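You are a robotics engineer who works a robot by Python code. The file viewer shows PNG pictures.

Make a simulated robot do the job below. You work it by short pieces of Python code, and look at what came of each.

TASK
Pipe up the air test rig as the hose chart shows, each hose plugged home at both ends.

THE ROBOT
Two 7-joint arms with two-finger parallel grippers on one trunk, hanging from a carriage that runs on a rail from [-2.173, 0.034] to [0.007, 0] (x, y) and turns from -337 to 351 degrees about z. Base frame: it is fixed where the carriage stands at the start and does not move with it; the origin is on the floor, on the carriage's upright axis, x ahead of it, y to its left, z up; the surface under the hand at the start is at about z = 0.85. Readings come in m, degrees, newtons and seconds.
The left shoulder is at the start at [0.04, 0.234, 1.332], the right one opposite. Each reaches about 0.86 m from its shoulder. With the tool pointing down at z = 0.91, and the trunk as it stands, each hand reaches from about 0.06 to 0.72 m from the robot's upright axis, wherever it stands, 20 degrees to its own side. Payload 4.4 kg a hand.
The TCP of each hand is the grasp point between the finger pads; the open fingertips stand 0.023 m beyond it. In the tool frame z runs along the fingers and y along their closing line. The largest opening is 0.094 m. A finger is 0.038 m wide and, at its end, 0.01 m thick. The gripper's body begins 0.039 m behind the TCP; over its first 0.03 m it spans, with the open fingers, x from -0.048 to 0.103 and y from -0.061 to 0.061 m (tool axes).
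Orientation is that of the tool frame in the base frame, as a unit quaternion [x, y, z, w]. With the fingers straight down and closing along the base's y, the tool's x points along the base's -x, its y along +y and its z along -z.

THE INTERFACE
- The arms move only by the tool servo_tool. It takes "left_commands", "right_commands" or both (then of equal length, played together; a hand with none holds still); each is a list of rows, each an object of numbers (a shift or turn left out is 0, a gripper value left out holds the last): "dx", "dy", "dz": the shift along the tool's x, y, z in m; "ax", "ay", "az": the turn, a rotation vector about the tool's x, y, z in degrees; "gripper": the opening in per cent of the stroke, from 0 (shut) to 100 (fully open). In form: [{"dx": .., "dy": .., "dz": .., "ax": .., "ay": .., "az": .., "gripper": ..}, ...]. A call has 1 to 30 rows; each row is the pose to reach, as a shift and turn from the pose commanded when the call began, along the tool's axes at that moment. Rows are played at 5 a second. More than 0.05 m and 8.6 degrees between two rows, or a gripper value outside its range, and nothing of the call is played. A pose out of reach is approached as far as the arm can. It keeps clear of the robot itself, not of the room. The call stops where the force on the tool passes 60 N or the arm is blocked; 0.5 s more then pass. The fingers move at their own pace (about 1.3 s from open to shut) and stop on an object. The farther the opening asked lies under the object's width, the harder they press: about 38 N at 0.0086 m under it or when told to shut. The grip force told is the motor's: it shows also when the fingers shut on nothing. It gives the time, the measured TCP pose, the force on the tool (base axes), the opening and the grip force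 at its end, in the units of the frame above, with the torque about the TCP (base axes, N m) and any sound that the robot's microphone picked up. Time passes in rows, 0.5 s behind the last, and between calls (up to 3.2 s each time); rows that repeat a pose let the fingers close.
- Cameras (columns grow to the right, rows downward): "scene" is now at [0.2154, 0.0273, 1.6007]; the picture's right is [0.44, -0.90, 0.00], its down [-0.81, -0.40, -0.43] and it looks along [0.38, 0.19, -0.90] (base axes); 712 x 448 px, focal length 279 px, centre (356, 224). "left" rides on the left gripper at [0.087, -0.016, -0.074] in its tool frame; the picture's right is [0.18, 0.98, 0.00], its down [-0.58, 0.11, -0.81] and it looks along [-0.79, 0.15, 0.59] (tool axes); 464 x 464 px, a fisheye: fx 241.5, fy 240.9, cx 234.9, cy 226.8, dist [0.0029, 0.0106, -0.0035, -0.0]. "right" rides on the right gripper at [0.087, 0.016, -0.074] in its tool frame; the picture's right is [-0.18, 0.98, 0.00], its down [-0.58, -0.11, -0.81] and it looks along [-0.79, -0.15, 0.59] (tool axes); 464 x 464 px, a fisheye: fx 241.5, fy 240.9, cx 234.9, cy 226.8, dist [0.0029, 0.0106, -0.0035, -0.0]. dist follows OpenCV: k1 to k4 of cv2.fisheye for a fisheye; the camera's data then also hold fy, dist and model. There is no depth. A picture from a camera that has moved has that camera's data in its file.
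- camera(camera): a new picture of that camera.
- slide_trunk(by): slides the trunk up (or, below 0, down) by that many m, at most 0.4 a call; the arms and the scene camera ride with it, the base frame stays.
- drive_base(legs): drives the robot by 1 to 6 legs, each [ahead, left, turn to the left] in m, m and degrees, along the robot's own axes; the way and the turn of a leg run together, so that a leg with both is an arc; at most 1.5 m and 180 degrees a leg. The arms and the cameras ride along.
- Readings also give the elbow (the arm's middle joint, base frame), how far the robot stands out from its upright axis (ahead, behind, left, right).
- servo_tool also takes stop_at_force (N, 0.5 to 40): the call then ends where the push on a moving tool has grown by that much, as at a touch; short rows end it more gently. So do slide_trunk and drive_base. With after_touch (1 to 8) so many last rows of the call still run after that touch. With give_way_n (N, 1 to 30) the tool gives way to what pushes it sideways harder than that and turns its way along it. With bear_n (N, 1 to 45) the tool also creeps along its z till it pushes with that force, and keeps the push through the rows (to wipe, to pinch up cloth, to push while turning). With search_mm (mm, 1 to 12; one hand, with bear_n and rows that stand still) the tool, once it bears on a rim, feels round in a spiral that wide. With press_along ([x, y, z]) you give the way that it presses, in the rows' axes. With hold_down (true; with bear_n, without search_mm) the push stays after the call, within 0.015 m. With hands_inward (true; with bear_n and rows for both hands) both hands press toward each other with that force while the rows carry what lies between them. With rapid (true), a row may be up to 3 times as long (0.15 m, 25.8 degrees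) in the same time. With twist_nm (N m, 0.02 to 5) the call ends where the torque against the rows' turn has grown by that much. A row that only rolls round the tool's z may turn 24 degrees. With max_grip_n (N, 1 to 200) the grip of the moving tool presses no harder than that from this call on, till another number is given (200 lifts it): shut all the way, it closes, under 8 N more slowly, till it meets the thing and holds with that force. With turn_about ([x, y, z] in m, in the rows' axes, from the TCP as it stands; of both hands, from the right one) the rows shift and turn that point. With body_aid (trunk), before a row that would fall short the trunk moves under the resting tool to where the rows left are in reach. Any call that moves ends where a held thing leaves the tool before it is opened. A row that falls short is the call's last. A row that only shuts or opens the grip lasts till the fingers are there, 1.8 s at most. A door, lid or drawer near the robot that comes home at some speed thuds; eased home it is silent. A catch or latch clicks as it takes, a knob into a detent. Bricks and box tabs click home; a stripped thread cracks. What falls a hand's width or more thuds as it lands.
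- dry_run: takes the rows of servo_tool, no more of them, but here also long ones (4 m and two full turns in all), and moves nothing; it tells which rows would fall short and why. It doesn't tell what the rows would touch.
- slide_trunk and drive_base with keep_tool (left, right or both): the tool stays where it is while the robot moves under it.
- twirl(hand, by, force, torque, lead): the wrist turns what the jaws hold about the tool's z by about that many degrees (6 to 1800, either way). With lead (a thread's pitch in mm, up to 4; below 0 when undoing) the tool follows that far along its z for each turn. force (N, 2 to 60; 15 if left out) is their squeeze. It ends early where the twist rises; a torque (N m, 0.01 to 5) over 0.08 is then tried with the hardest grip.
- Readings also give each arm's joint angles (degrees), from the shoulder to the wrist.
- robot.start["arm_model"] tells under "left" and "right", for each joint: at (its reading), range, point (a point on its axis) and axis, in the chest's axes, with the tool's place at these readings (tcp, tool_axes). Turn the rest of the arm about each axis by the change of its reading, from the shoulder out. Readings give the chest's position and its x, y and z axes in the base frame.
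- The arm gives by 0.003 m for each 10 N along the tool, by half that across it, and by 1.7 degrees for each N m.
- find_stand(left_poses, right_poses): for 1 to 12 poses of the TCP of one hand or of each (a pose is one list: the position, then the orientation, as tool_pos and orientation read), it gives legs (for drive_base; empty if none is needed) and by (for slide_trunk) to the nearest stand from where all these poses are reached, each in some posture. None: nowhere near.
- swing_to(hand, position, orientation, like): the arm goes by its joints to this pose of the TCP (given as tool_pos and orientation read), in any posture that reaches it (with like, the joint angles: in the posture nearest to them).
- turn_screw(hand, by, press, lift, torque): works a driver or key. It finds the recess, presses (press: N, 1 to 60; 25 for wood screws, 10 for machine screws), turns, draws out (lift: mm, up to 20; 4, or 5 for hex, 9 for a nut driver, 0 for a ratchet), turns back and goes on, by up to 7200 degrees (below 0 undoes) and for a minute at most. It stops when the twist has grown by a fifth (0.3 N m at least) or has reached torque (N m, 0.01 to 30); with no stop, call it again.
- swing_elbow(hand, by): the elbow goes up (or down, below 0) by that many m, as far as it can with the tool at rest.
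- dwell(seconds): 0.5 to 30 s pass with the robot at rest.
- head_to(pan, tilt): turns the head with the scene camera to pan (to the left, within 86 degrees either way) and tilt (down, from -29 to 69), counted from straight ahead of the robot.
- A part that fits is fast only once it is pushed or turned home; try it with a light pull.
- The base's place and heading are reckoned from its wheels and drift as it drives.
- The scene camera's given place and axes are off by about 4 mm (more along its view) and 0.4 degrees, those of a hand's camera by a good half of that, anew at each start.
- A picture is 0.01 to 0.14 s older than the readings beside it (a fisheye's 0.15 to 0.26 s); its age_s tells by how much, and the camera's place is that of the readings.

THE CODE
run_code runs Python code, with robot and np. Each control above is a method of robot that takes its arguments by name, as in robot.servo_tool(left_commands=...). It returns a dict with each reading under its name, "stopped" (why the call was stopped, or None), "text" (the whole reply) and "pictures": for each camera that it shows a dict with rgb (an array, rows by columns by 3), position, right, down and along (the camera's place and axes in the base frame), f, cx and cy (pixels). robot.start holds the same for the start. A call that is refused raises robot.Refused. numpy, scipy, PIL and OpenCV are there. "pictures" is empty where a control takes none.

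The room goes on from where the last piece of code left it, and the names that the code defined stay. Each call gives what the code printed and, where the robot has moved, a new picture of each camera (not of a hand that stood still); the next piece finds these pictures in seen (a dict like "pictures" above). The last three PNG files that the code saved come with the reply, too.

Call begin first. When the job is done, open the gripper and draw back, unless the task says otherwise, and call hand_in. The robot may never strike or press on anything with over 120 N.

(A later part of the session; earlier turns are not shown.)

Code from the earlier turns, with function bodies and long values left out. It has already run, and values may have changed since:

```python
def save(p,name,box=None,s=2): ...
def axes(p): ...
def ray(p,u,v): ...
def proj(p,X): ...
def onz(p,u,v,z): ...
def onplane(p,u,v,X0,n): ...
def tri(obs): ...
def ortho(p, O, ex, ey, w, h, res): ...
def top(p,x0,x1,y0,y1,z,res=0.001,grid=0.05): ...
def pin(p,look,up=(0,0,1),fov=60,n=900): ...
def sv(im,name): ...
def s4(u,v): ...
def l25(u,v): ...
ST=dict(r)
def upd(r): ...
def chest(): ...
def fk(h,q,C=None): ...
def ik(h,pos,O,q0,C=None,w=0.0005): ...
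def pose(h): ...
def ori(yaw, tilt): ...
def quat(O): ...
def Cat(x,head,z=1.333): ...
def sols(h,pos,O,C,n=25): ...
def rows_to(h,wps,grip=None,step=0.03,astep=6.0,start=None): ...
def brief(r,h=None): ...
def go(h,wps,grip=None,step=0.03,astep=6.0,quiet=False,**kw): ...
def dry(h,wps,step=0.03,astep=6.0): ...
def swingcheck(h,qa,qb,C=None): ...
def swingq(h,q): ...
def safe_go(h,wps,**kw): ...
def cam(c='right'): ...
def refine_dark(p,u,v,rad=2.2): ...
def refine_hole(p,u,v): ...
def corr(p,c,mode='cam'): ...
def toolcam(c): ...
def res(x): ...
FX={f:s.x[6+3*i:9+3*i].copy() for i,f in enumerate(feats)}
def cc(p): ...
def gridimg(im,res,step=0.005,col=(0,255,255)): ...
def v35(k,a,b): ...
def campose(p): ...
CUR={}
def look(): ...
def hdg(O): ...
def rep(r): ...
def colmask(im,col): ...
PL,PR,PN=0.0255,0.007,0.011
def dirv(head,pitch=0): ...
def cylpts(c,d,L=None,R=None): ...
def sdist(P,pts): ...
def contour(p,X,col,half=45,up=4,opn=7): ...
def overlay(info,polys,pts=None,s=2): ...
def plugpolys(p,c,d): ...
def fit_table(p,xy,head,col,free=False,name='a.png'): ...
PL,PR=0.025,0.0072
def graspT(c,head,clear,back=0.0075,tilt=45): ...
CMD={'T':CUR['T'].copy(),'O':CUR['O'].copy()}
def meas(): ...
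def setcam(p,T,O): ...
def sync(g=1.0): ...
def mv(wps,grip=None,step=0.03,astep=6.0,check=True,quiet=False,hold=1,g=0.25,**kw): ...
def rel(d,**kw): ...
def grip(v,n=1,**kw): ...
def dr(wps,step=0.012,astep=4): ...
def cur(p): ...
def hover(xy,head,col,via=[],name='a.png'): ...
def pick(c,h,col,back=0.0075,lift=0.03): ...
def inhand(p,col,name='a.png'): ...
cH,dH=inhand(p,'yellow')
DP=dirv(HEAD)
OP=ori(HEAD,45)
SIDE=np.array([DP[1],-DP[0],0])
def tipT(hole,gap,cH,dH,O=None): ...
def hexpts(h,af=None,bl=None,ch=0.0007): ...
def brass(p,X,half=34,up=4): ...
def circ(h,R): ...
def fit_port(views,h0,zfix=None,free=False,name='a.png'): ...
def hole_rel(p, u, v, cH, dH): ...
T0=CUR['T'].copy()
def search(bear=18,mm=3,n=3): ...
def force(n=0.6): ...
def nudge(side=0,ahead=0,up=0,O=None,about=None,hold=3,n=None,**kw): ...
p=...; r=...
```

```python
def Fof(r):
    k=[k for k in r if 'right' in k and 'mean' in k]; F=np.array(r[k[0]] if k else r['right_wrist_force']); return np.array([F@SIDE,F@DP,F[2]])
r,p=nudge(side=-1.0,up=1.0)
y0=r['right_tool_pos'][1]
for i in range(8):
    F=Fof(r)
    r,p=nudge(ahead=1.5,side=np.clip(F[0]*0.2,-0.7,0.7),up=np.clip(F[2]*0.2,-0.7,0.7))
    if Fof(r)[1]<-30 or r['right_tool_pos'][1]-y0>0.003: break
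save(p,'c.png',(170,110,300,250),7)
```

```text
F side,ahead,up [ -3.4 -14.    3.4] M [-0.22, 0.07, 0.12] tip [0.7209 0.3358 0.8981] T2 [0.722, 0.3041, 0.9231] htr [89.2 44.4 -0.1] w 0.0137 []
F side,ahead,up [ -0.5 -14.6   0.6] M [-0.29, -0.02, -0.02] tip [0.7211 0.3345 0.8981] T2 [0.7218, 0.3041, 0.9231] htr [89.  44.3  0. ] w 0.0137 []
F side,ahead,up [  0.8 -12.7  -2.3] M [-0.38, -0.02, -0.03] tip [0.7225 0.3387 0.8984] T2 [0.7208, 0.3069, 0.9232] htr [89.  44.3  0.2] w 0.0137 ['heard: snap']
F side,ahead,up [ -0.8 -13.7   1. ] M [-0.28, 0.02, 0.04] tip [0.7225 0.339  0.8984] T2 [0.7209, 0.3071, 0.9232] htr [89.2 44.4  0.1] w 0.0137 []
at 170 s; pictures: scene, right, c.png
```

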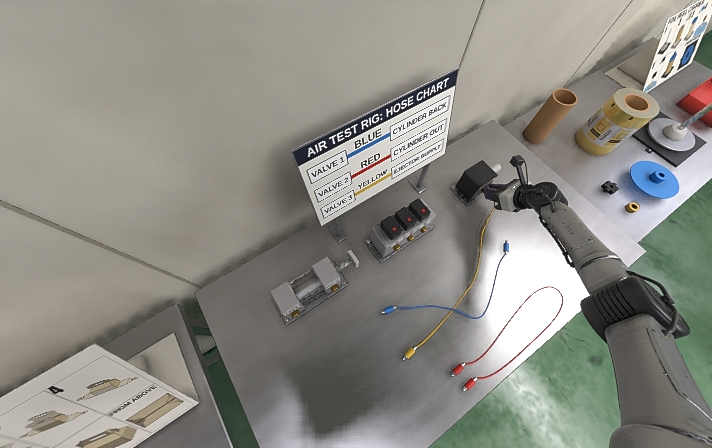

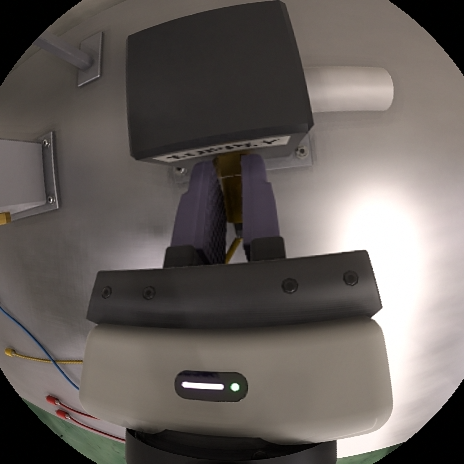

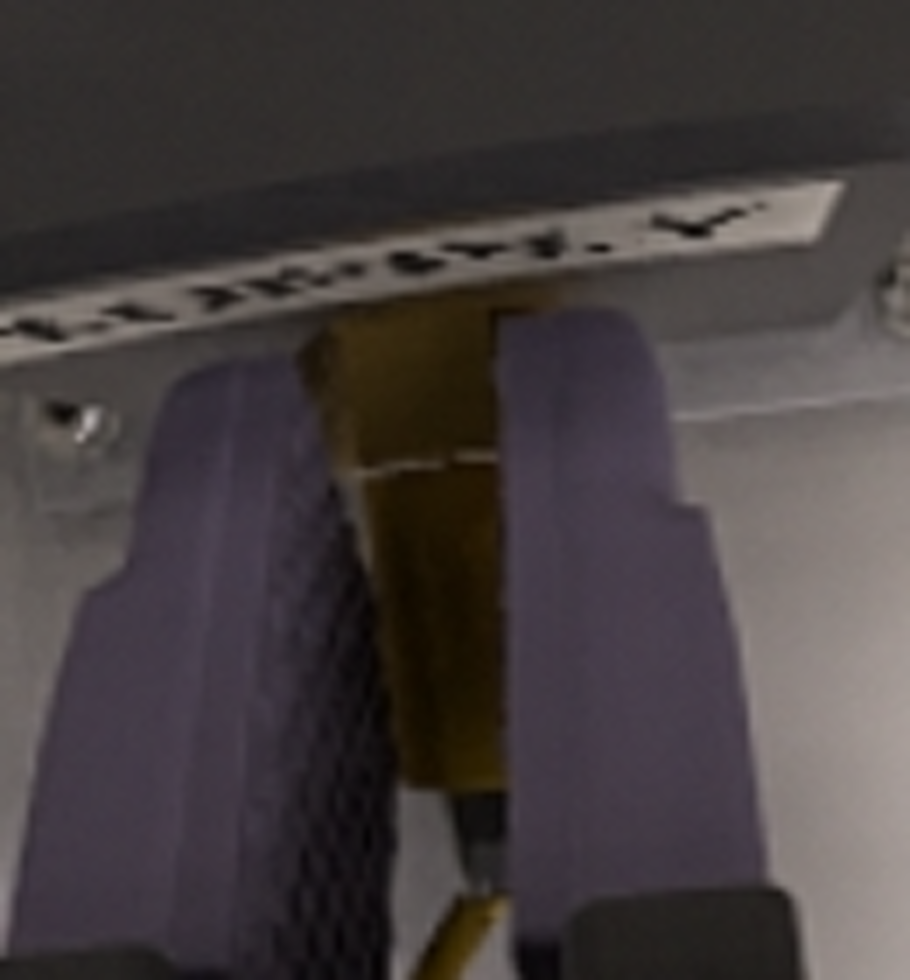

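```python
for i in range(2): r,p=nudge(ahead=1.5)
def relax(target=0,n=10,tol=1.2):
    F,r=force()
    for i in range(n):
        e=F-np.array([0,target,0])
        if abs(e[1])<tol and abs(e[0])<2 and abs(e[2])<2: break
        r,p=nudge(ahead=np.clip(e[1]*0.35,-3,3),side=np.clip(e[0]*0.2,-0.8,0.8),up=np.clip(e[2]*0.2,-0.8,0.8)); F=Fof(r)
    return r,look()
r,p=relax(4)
save(p,'c.png',(170,110,300,250),7)
```

```text
F side,ahead,up [ -2.7 -16.2   2.2] M [-0.31, 0.04, 0.1] tip [0.7223 0.3392 0.8978] T2 [0.721, 0.3072, 0.9232] htr [89.2 44.3 -0. ] w 0.0137 []
F side,ahead,up [ -2.1 -18.6   2.7] M [-0.4, 0.03, 0.08] tip [0.7215 0.3377 0.8985] T2 [0.721, 0.3073, 0.9233] htr [89.2 44.  -0.1] w 0.0137 []
F side,ahead,up [ -2.7 -14.4   3.8] M [-0.35, 0.05, 0.08] tip [0.7214 0.3399 0.8986] T2 [0.721, 0.3072, 0.9232] htr [89.3 44.3  0.1] w 0.0137 []
F side,ahead,up [ 3.2 -6.7 -3.4] M [-0.31, -0.06, -0.06] tip [0.7217 0.3393 0.8975] T2 [0.7207, 0.3071, 0.9231] htr [89.  44.5  0.4] w 0.0137 []
F side,ahead,up [ 4.3 -3.4 -6.5] M [-0.31, -0.05, -0.11] tip [0.7216 0.3393 0.8975] T2 [0.7207, 0.3071, 0.9231] htr [88.9 44.5  0.4] w 0.0137 []
F side,ahead,up [ 1.8 -1.7 -5. ] M [-0.21, -0.1, -0.03] tip [0.7217 0.3386 0.8992] T2 [0.7208, 0.3069, 0.923] htr [89.1 44.9  0.3] w 0.0137 []
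F side,ahead,up [ 3.4  3.7 -5.9] M [-0.16, -0.05, -0.09] tip [0.7217 0.3402 0.8987] T2 [0.7208, 0.3068, 0.9229] htr [89.  45.3  0.2] w 0.0137 []
F side,ahead,up [ 1.5  3.2 -3.7] M [-0.1, -0.03, -0.04] tip [0.7218 0.339  0.8985] T2 [0.7209, 0.3067, 0.9228] htr [89.2 45.4  0. ] w 0.0137 []
F side,ahead,up [ 2.5  2.7 -3.7] M [-0.07, -0.05, -0.01] tip [0.7218 0.339  0.8986] T2 [0.7208, 0.3067, 0.9228] htr [89.1 45.4  0.1] w 0.0137 []
large pose error [-0.0004  0.0043  0.0012]
F side,ahead,up [ 0.2  2.8 -0.7] M [-0.02, -0.03, 0.0] tip [0.7209 0.3386 0.8984] T2 [0.7209, 0.3066, 0.9227] htr [89.1 45.6 -0. ] w 0.0137 []
F side,ahead,up [-1.   2.5  2.1] M [0.06, 0.04, 0.05] tip [0.7227 0.3391 0.8987] T2 [0.7217, 0.3075, 0.9208] htr [89.2 45.7 -0. ] w 0.0137 []
F side,ahead,up [-0.8  2.6  1.7] M [0.07, 0.04, 0.04] tip [0.7227 0.3391 0.8987] T2 [0.7217, 0.3075, 0.9208] htr [89.2 45.7 -0.1] w 0.0137 []
at 186 s; pictures: scene, c.png
```

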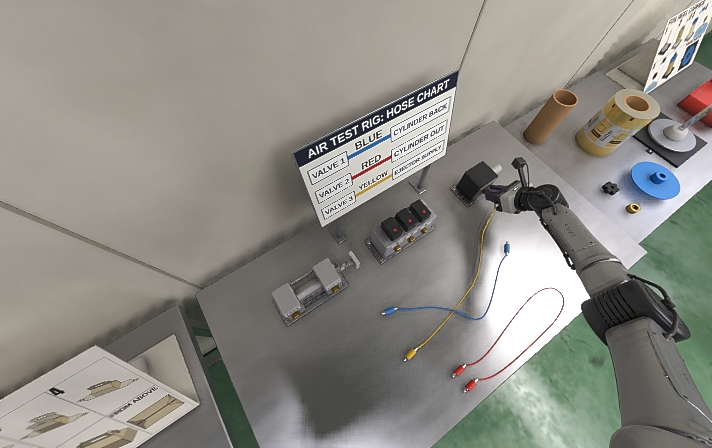

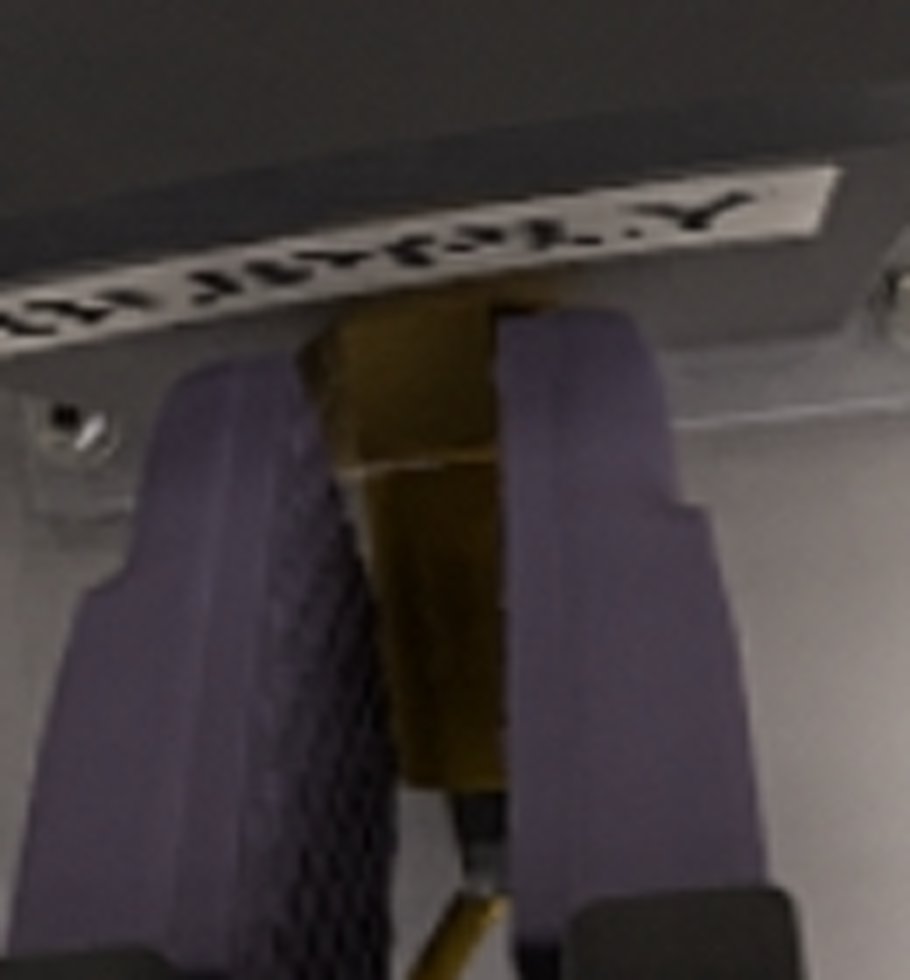

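```python
def release():
    r,p=relax(0,n=4,tol=1.6)
    r,p=grip(32,3); sync(1.0)
    r,p=rel(-DP*0.015+np.array([0,0,0.03]),step=0.005,quiet=True)
    r,p=rel(-DP*0.03+np.array([0,0,0.005]),step=0.01,g=0.5)
    return r,p
r,p=release()
save(p,'c.png',(140,40,330,250),5)
S=cam('scene'); sv(top(S,0.1,0.8,-0.05,0.4,0.853,0.0006),'b.png')
```

```text
F side,ahead,up [ 1.2  2.8 -0.8] M [-0.01, -0.04, 0.0] tip [0.7214 0.3387 0.8991] T2 [0.7216, 0.3075, 0.9209] htr [89.  45.6  0.1] w 0.0137 []
F side,ahead,up [0.9 0.9 1. ] M [0.03, 0.0, 0.01] tip [0.7213 0.3387 0.899 ] T2 [0.7216, 0.3076, 0.9209] htr [89.  45.6  0.1] w 0.0137 []
t 189.7 T [0.7205 0.3065 0.9201] head/tilt/roll [89.1 45.5  0.1] F [0.5, -0.5, -0.3] M [0.01, 0.01, 0.02] w 0.0303 g 0.0 q [36, 43, -44, 46, -76, 36, -63]
  txt ['left_mean force: [0.17, -0.09, -0.18]', 'right_mean force: [0.16, 0.48, 1.06]']
t 192.8 T [0.7202 0.2602 0.9562] head/tilt/roll [89.  45.5  0.1] F [0.2, 0.1, 0.9] M [0.0, 0.0, 0.0] w 0.0303 g 0.1 q [30, 54, -44, 62, -77, 34, -54]
   cmd [0.7201 0.2609 0.956 ] meas-cmd mm [ 0.7 -0.6  0.9] deg [-0.  -0.1 -0.1]
at 193 s; pictures: scene, right, c.png, b.png
```

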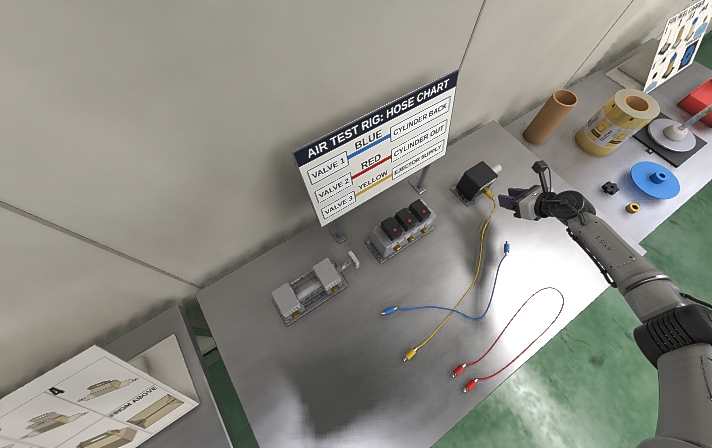

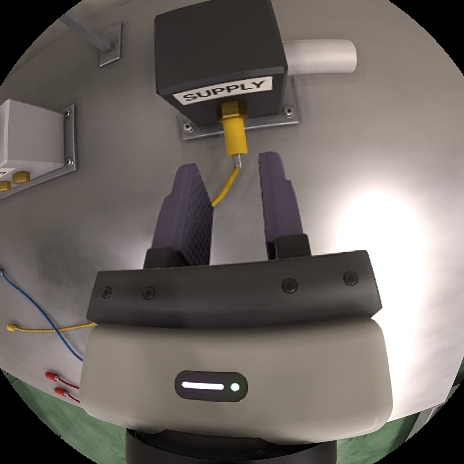

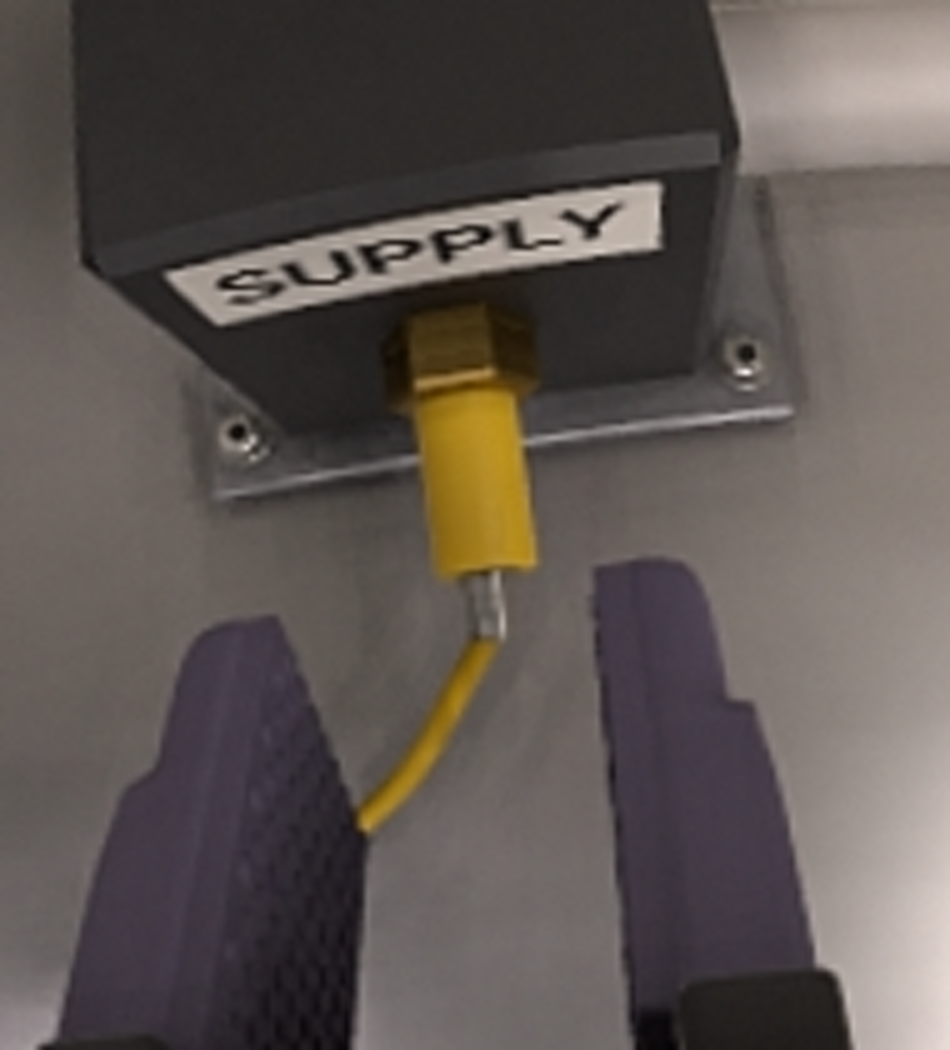

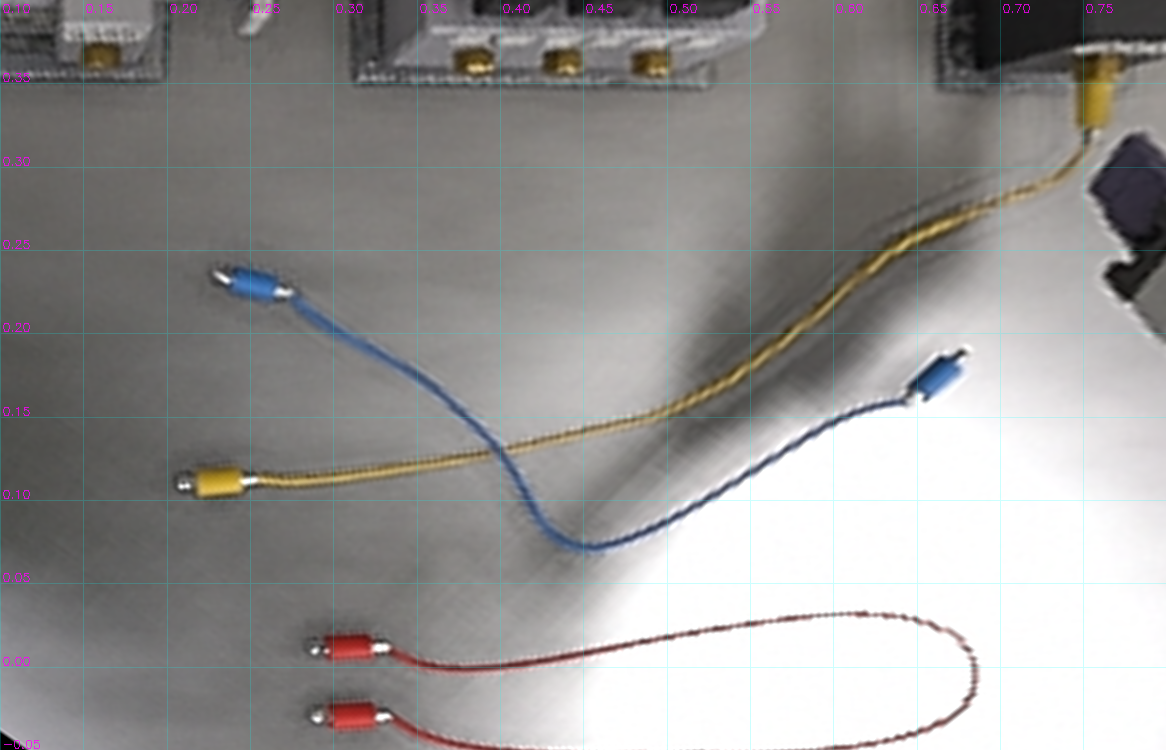

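```python
def colmask(im,col):
    f=im.astype(np.float32); R,G,B=f[...,0],f[...,1],f[...,2]; s=f.sum(2)+12
    if col=='blue': return (B-R)/s>0.19
    if col=='yellow': return ((R+G)/2-B)/s>0.25
    if col=='red': return (R-(G+B)/2)/s>0.30
r,p=mv(([0.67,0.17,0.94],ori(65,45)),g=0.4)
c,h=fit_table(cur(p),[0.66,0.158],45,'blue',False,None)
c,h=hover(c[:2],h,'blue')
```

```text
t 194.5 T [0.6687 0.1708 0.94  ] head/tilt/roll [64.9 44.7 -0.3] F [0.9, 0.1, 0.9] M [-0.02, -0.02, 0.0] w 0.0303 g 0.0 q [5, 63, -34, 89, -141, 22, 29]
   cmd [0.6698 0.1705 0.94  ] meas-cmd mm [-0.5  1.3 -0.1] deg [-0.2  0.3 -0.2]
plug blue [0.6597 0.1588 0.8573] head 41.7 [] med res 0.50
t 196.9 T [0.6513 0.1502 0.9134] head/tilt/roll [41.7 45.   0. ] F [0.2, -0.4, -0.1] M [-0.01, -0.03, -0.01] w 0.0471 g 0.1 q [-5, 15, 21, 94, -164, 50, 0]
   cmd [0.6519 0.1514 0.9144] meas-cmd mm [-0.3 -1.3 -0.8] deg [-0.1  0.   0.1]
plug blue [0.6604 0.1596 0.8573] head 41.9 [] med res 0.42
at 197 s; pictures: scene, right, a.png
```

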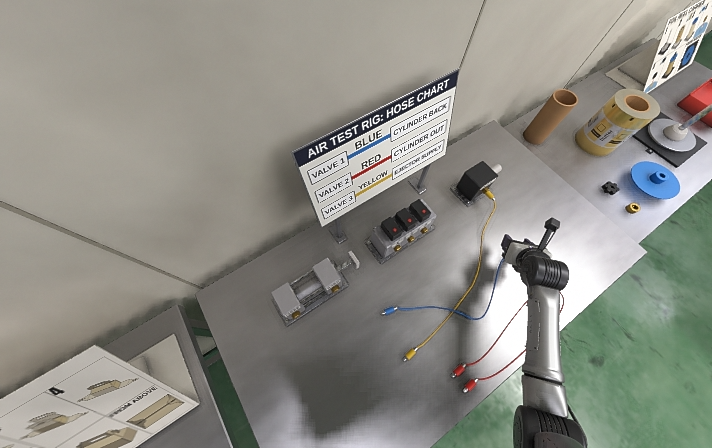

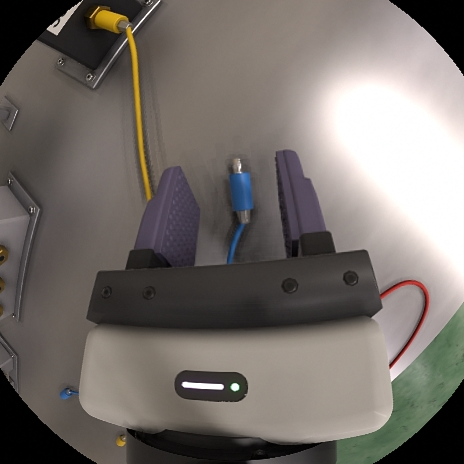

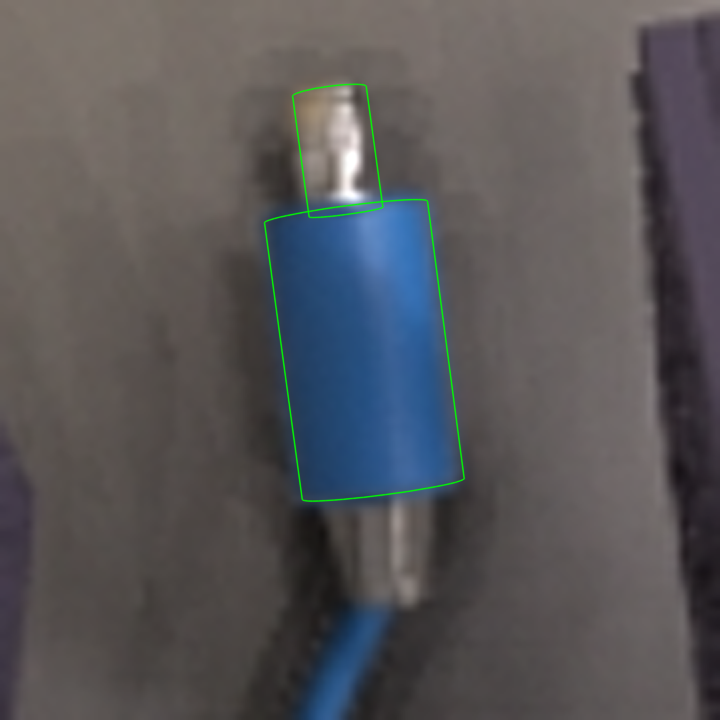

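```python
r=upd(robot.dwell(seconds=0.6)); print(r['right_gripper_width'],r['right_elbow'])
T,O=graspT(c,h,0.0); q,e=ik('right',T,O,np.array(r['right_joint angles'])); print(q,e,fk('right',q)[2][3:6])
assert fk('right',q)[2][3][2]>0.97
if r['right_gripper_width']>0.036: grip(34,2)
p0,p=pick(c,h,'blue',back=0.008); print(ST['right_elbow'])
cH,dH=inhand(p0,'blue',None)
cH,dH=inhand(p,'blue')
```

```text
0.0319 [0.3169, -0.1404, 1.0321]
[  -1.5739    8.702    27.4181   87.6329 -162.       45.92    -12.8738] 0.2426758748919522 [[ 0.2938 -0.1     1.0233]
 [ 0.3836 -0.0468  0.9928]
 [ 0.5689  0.0741  0.9938]]
plug blue [0.6614 0.1588 0.8573] head 41.3 [] med res 0.36
t 202.1 T [0.6522 0.1538 0.8799] head/tilt/roll [41.3 45.   0. ] F [0.0, -0.3, 0.3] M [0.02, 0.0, -0.01] w 0.0319 g 0.1 q [-1, 8, 28, 88, -164, 46, -12]
  STOPPED stopped in row 10 (right hand): the force on the tool changed by as much as was asked; the commanded pose now lies on the row's line, as far along as the tool got
  txt ["stopped in row 10 (right hand): the force on the tool changed by as much as was asked; the commanded pose now lies on the row's line, as far along as the tool got"]
   cmd [0.6532 0.1516 0.8798] meas-cmd mm [-0.4  1.7  0. ] deg [-0.   0.1 -0. ]
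lowest corner z 0.8500661199918218
plug blue [0.6599 0.1592 0.8573] head 42.8 [] med res 0.43
plug in tool before closing [-0.0094 -0.0012  0.0235]
t 203.9 T [0.6523 0.1528 0.8806] head/tilt/roll [41.3 45.   0. ] F [0.5, 0.8, 0.0] M [0.02, 0.0, -0.03] w 0.0132 g 38.0 q [-1, 8, 28, 88, -164, 46, -12]
  txt ['left_mean force: [-0.2, 0.01, -0.21]', 'right_mean force: [0.13, 0.14, 0.12]']
NOT MOVED: right hand would fall short: row 4, 5, 6 (row 4: joint 5 at its end (1 is at the shoulder); short by 0.005 m and 0.0 degrees; another posture of the arm reaches the last pose; with body_aid the robot looks for a place from which the rows are in reach)
Traceback (most recent call last):
  File "code43", line 6, in <module>
    p0,p=pick(c,h,'blue',back=0.008); print(ST['right_elbow'])
         ~~~~^^^^^^^^^^^^^^^^^^^^^^^
  File "code31", line 18, in pick
    r,p=rel([0,0,lift],step=0.006)
        ~~~^^^^^^^^^^^^^^^^^^^^^^^
  File "code26", line 37, in rel
    def rel(d,**kw): return mv((CMD['T']+np.array(d,float),None),**kw)
                            ~~^^^^^^^^^^^^^^^^^^^^^^^^^^^^^^^^^^^^^^^^
  File "code26", line 20, in mv
    if 'every row is in reach' not in d['text']: print('NOT MOVED:',d['text']); raise RuntimeError('reach')
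                                                                                ^^^^^^^^^^^^^^^^^^^^^^^^^^^
RuntimeError: reach
at 204 s; pictures: scene, right
```

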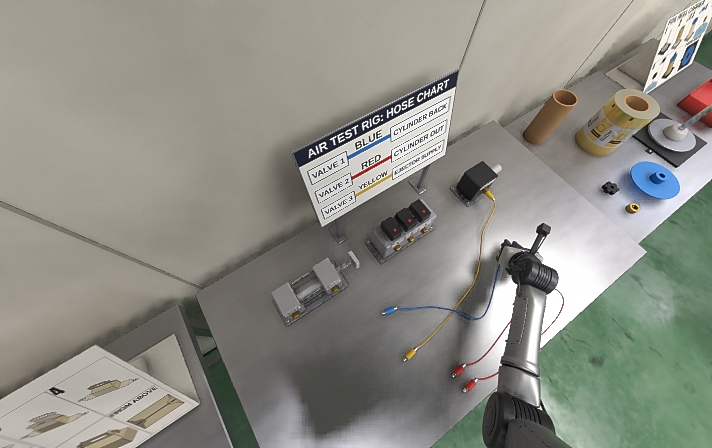

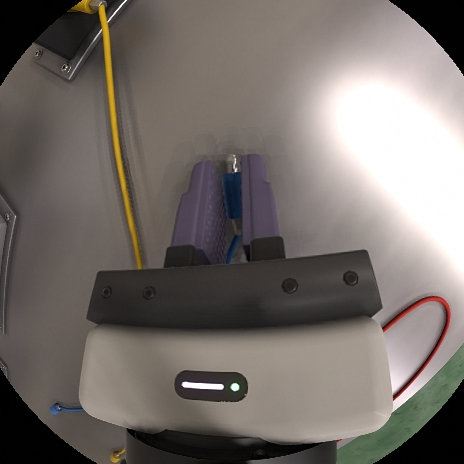

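```python
pB=look()
T=CMD['T']
w=[(T+[0,0,0.006],ori(43,45)),(T+[0,0.005,0.04],ori(58,45)),([0.62,0.22,0.97],ori(85,45))]
if dr(w): r,p=mv(w,step=0.01,astep=3)
print(r['right_elbow'])
r=upd(robot.swing_elbow(hand='right',by=0.1)); print(r['right_elbow'],r['right_joint angles'],r['stopped'])
p,e,a=sync(0.5); print(e,a)
cH,dH=inhand(pB,'blue',None)
cH,dH=inhand(p,'blue')
S=cam('scene'); sv(top(S,0.1,0.8,-0.05,0.4,0.853,0.0006),'b.png')
```

```text
13 every row is in reach
t 207.7 T [0.6206 0.2187 0.9706] head/tilt/roll [84.9 45.  -0.4] F [0.7, -0.2, -0.2] M [-0.02, 0.0, -0.01] w 0.0132 g 37.7 q [1, 27, 13, 93, -126, 62, -39]
   cmd [0.6202 0.2197 0.97  ] meas-cmd mm [ 0.8 -1.  -0.1] deg [ 0.   0.4 -0.2]
[0.3927, -0.14, 1.0657]
[0.494, -0.1898, 1.156] [1.5, 51.8, -15.6, 92.9, -114.8, 37.8, -20.1] None
[ 0.0015 -0.0003  0.001 ] [ 0.0876  0.2286 -0.1252]
in hand: along,side mm,yaw [-0.24  0.96  0.86] centre [-0.0093  0.001   0.0235]
in hand: along,side mm,yaw [-0.51  0.65  3.74] centre [-0.0095  0.0007  0.0233]
at 209 s; pictures: scene, right, a.png, b.png
```

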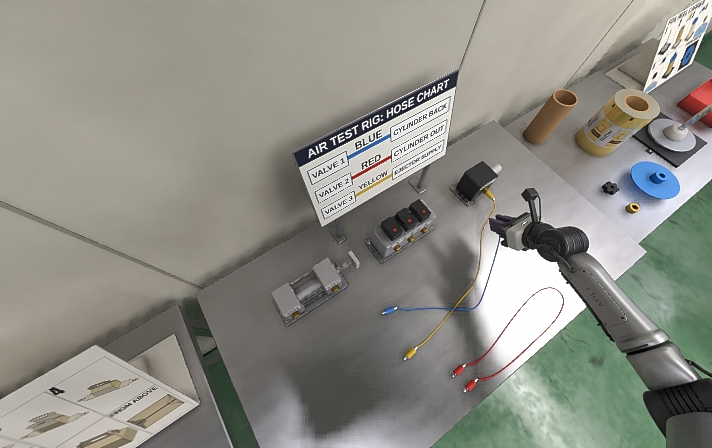

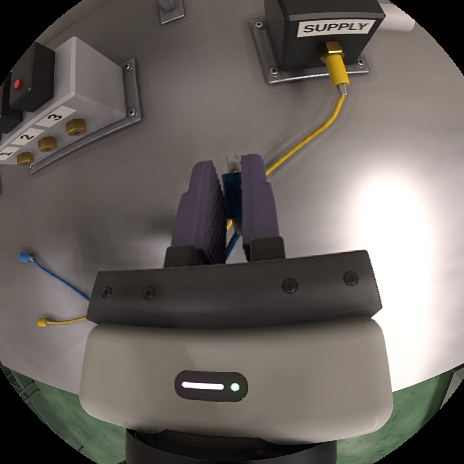

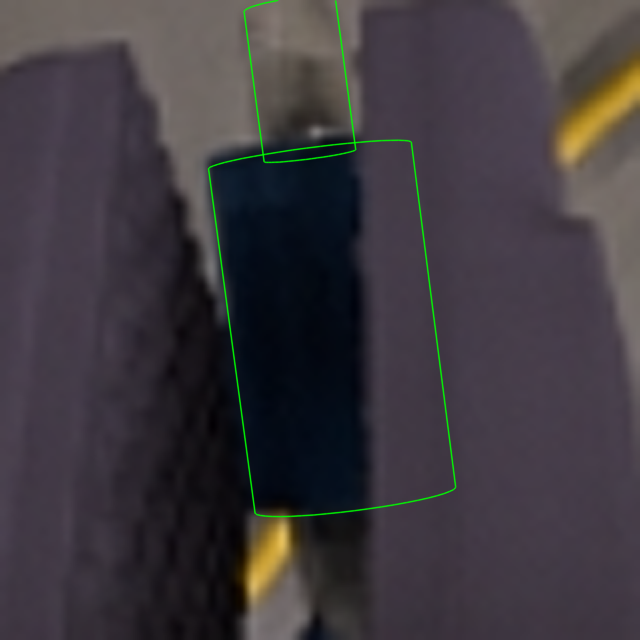

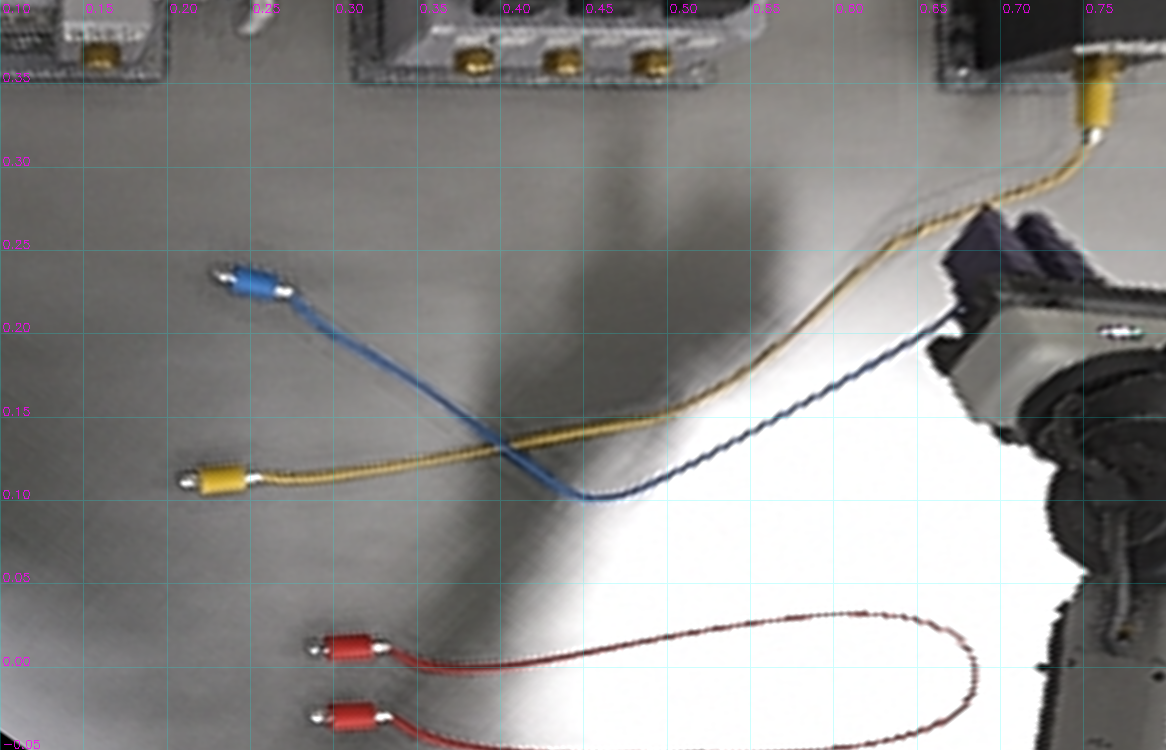

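```python
cH=np.array([-0.0093,0.0007,0.0235])
r,p=mv(([0.57,0.27,0.99],OP),step=0.012)
def rail(dx,**kw):
    h=np.radians(ST['robot x, y, heading'][2]); v=np.array([dx,-dx*0.0156])
    r=upd(robot.drive_base(legs=[[float(v@[np.cos(h),np.sin(h)]),float(v@[-np.sin(h),np.cos(h)]),0]],**kw))
    p,e,a=sync(1.0); print('base',r['robot x, y, heading'],r['stopped']); rep(r); return r,p
r,p=rail(-0.2)
r=upd(robot.head_to(pan=-15,tilt=62))
S=cam('scene'); sv(top(S,0.1,0.8,-0.05,0.4,0.853,0.0006),'b.png')
```

```text
t 210.9 T [0.5684 0.2719 0.9887] head/tilt/roll [88.9 44.6  0.2] F [-0.9, 0.4, 0.7] M [0.0, 0.02, 0.02] w 0.0132 g 38.3 q [7, 47, -19, 98, -124, 44, -13]
   cmd [0.5697 0.2704 0.9897] meas-cmd mm [-1.1  1.6 -1.2] deg [-0.4 -0.3 -0.1]
base [-0.2037, 0.0027, 60.6] None
t 212.8 T [0.3678 0.274  0.99  ] head/tilt/roll [89.1 44.6  0.3] F [0.2, -0.3, -0.1] M [0.02, 0.02, 0.0] w 0.0132 g 38.0 q [7, 47, -19, 98, -124, 44, -13]
at 214 s; pictures: scene, right, left, b.png
```

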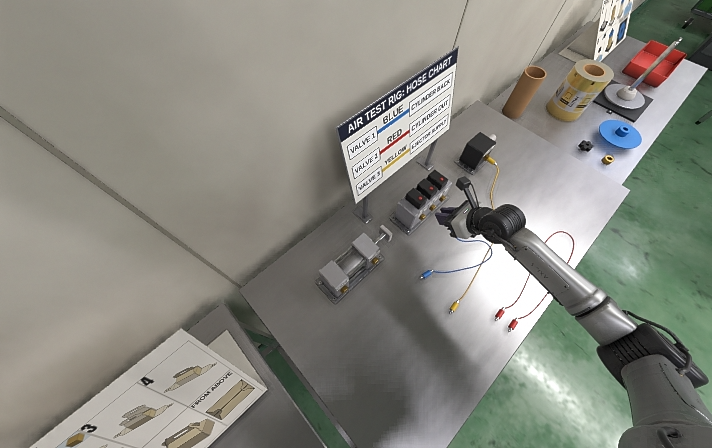

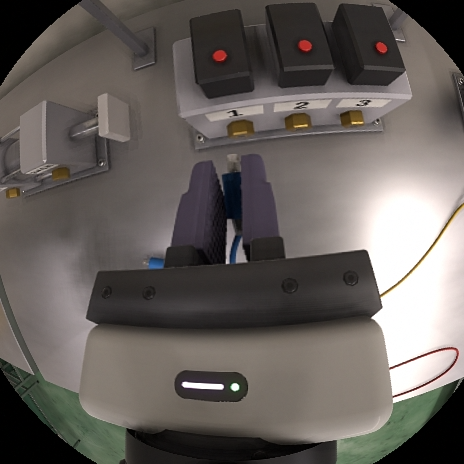

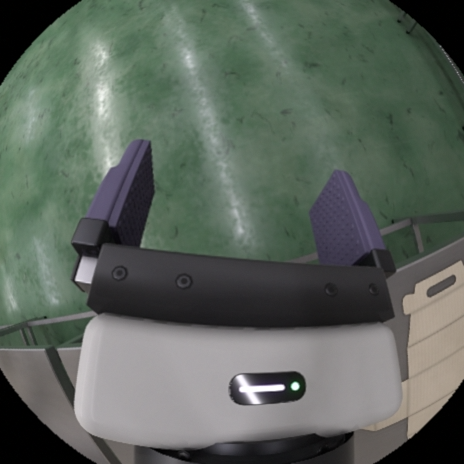

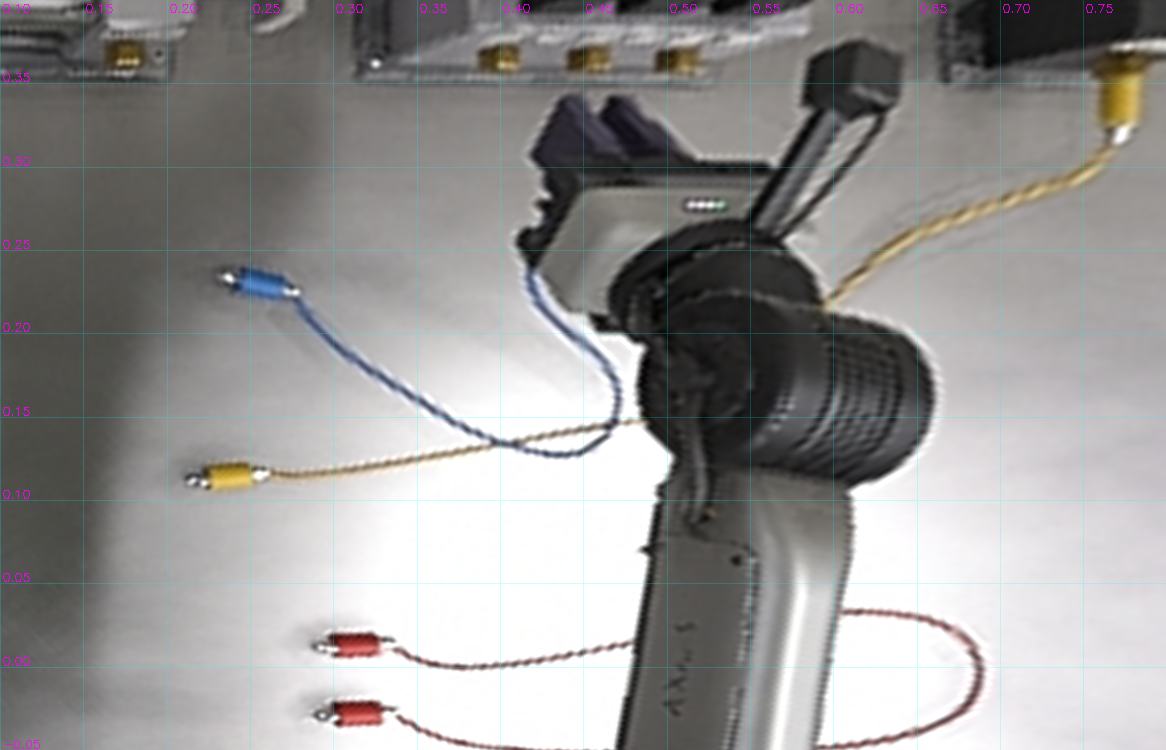

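```python
ZP=0.8985
def align(h0,gaps=(0.035,0.02,0.009),name='a.png'):
    h=np.array(h0,float); h[2]=ZP; tv=cH+dH*(PL/2+PN); zs=[]; views=[]
    r,p=mv((tipT(h,gaps[0],cH,dH),OP),step=0.008,g=0.4,hold=2,quiet=True)
    for i,gap in enumerate(gaps):
        views.append(p); hv=fit_port([p],h,zfix=0.898,name=name); h[:2]=hv[:2]
        _,Tm,Om=meas(); tip=p['T']+p['O']@tv; d=hv-tip; ez=ZP-(Tm+Om@tv)[2]
        print('  hole from tip: side %.1f ahead %.1f, z err %.1f'%(d@SIDE*1000,d@DP*1000,ez*1000),'htr',np.round(hdg(Om),1),'q',np.round(ST['right_joint angles']))
        if i+1<len(gaps):
            r,p=mv((CMD['T']+SIDE*(d@SIDE)*0.9+DP*(d@DP-gaps[i+1])+np.array([0,0,ez*0.55]),OP),step=0.004,g=0,hold=2,quiet=True)
    fit_port(views,h,name=None)
    return d,ez,p
d,ez,p=align(FX['P1'])
save(p,'c.png',(150,70,330,250),5)
```

```text
port [0.3712 0.333  0.898 ] [] med res 0.43
  hole from tip: side 1.7 ahead 32.9, z err 1.3 htr [89.1 45.  -0.1] q [   6.   44.  -22.   88. -120.   36.  -23.]
port [0.3718 0.3352 0.898 ] [] med res 0.55
  hole from tip: side -0.1 ahead 21.5, z err 0.4 htr [89.1 45.  -0.1] q [   8.   42.  -23.   86. -121.   37.  -23.]
port [0.3705 0.3325 0.898 ] [] med res 0.47
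  hole from tip: side -0.7 ahead 9.1, z err -0.0 htr [89.  44.9 -0.1] q [  10.   41.  -24.   85. -121.   38.  -23.]
port [0.3706 0.3342 0.8948] [] med res 1.03
at 219 s; pictures: scene, right, a.png, c.png
```

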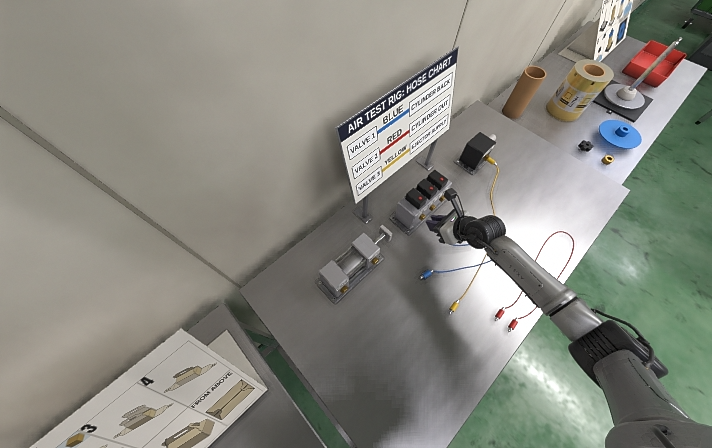

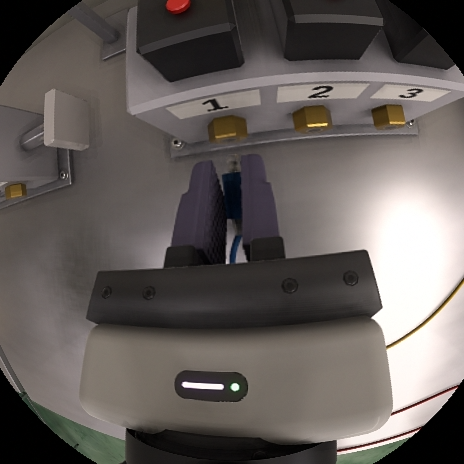

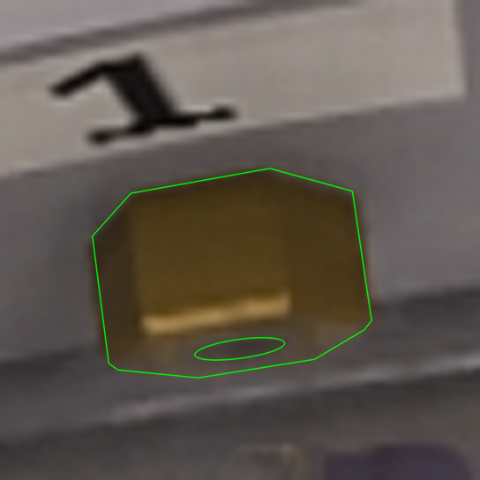

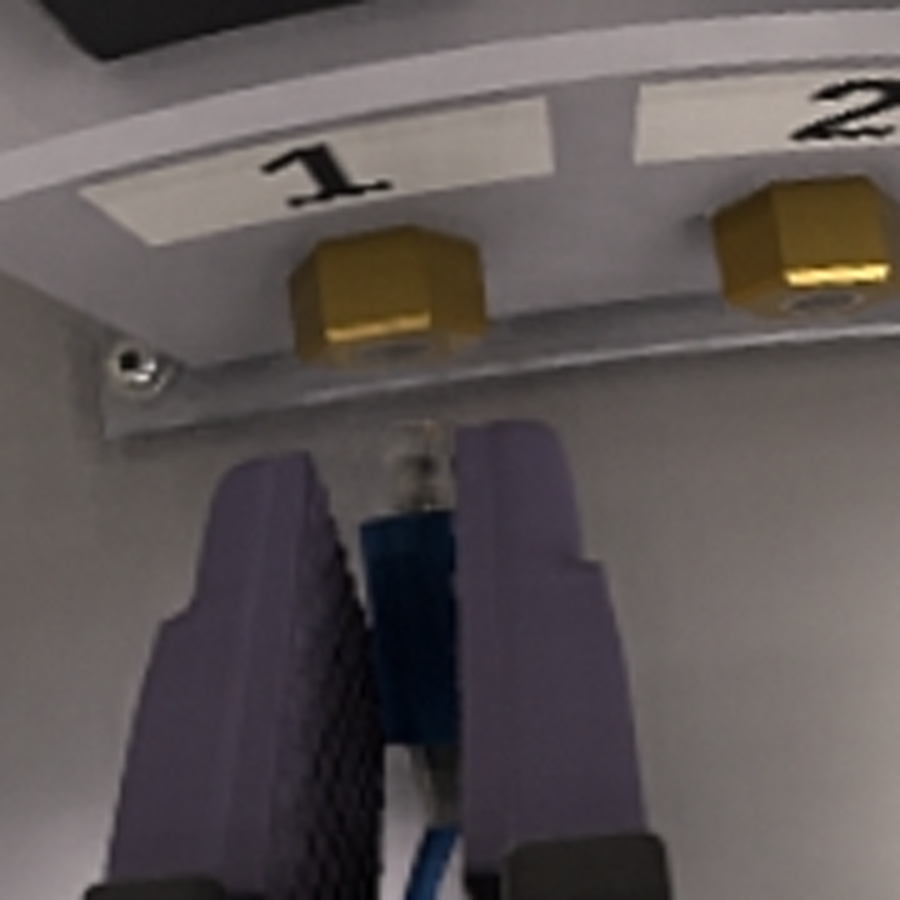

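```python
def touch(d,ez):
    T0=CUR['T'].copy(); T20=np.array(ST['right_tool_pos'])
    r,p=rel(SIDE*(d@SIDE)+DP*0.003+np.array([0,0,ez*0.4]),step=0.002,g=0,quiet=True)
    r,p=rel(DP*(d@DP+0.008),step=0.0008,stop_at_force=5,hold=0,g=0)
    adv=((CUR['T']-T0)@DP+(np.array(ST['right_tool_pos'])-T20)@DP)/2
    print('nose depth mm %.1f'%((adv-d@DP)*1000)); return r,p,adv-d@DP
r,p,dep=touch(d,ez)
save(p,'c.png',(170,110,300,250),7)
```

```text
t 223.2 T [0.3703 0.3046 0.9221] head/tilt/roll [89.1 44.8 -0.1] F [0.1, -2.3, 0.5] M [-0.02, -0.04, 0.01] w 0.0127 g 37.6 q [12, 40, -24, 84, -122, 38, -23]
  STOPPED stopped in row 15 (right hand): the force on the tool changed by as much as was asked; the commanded pose now lies on the row's line, as far along as the tool got
  txt ["stopped in row 15 (right hand): the force on the tool changed by as much as was asked; the commanded pose now lies on the row's line, as far along as the tool got"]
   cmd [0.3705 0.3045 0.9221] meas-cmd mm [ 0.  -0.  -0.3] deg [-0.1  0.1 -0.1]
nose depth mm 4.8
at 223 s; pictures: scene, right, c.png
```

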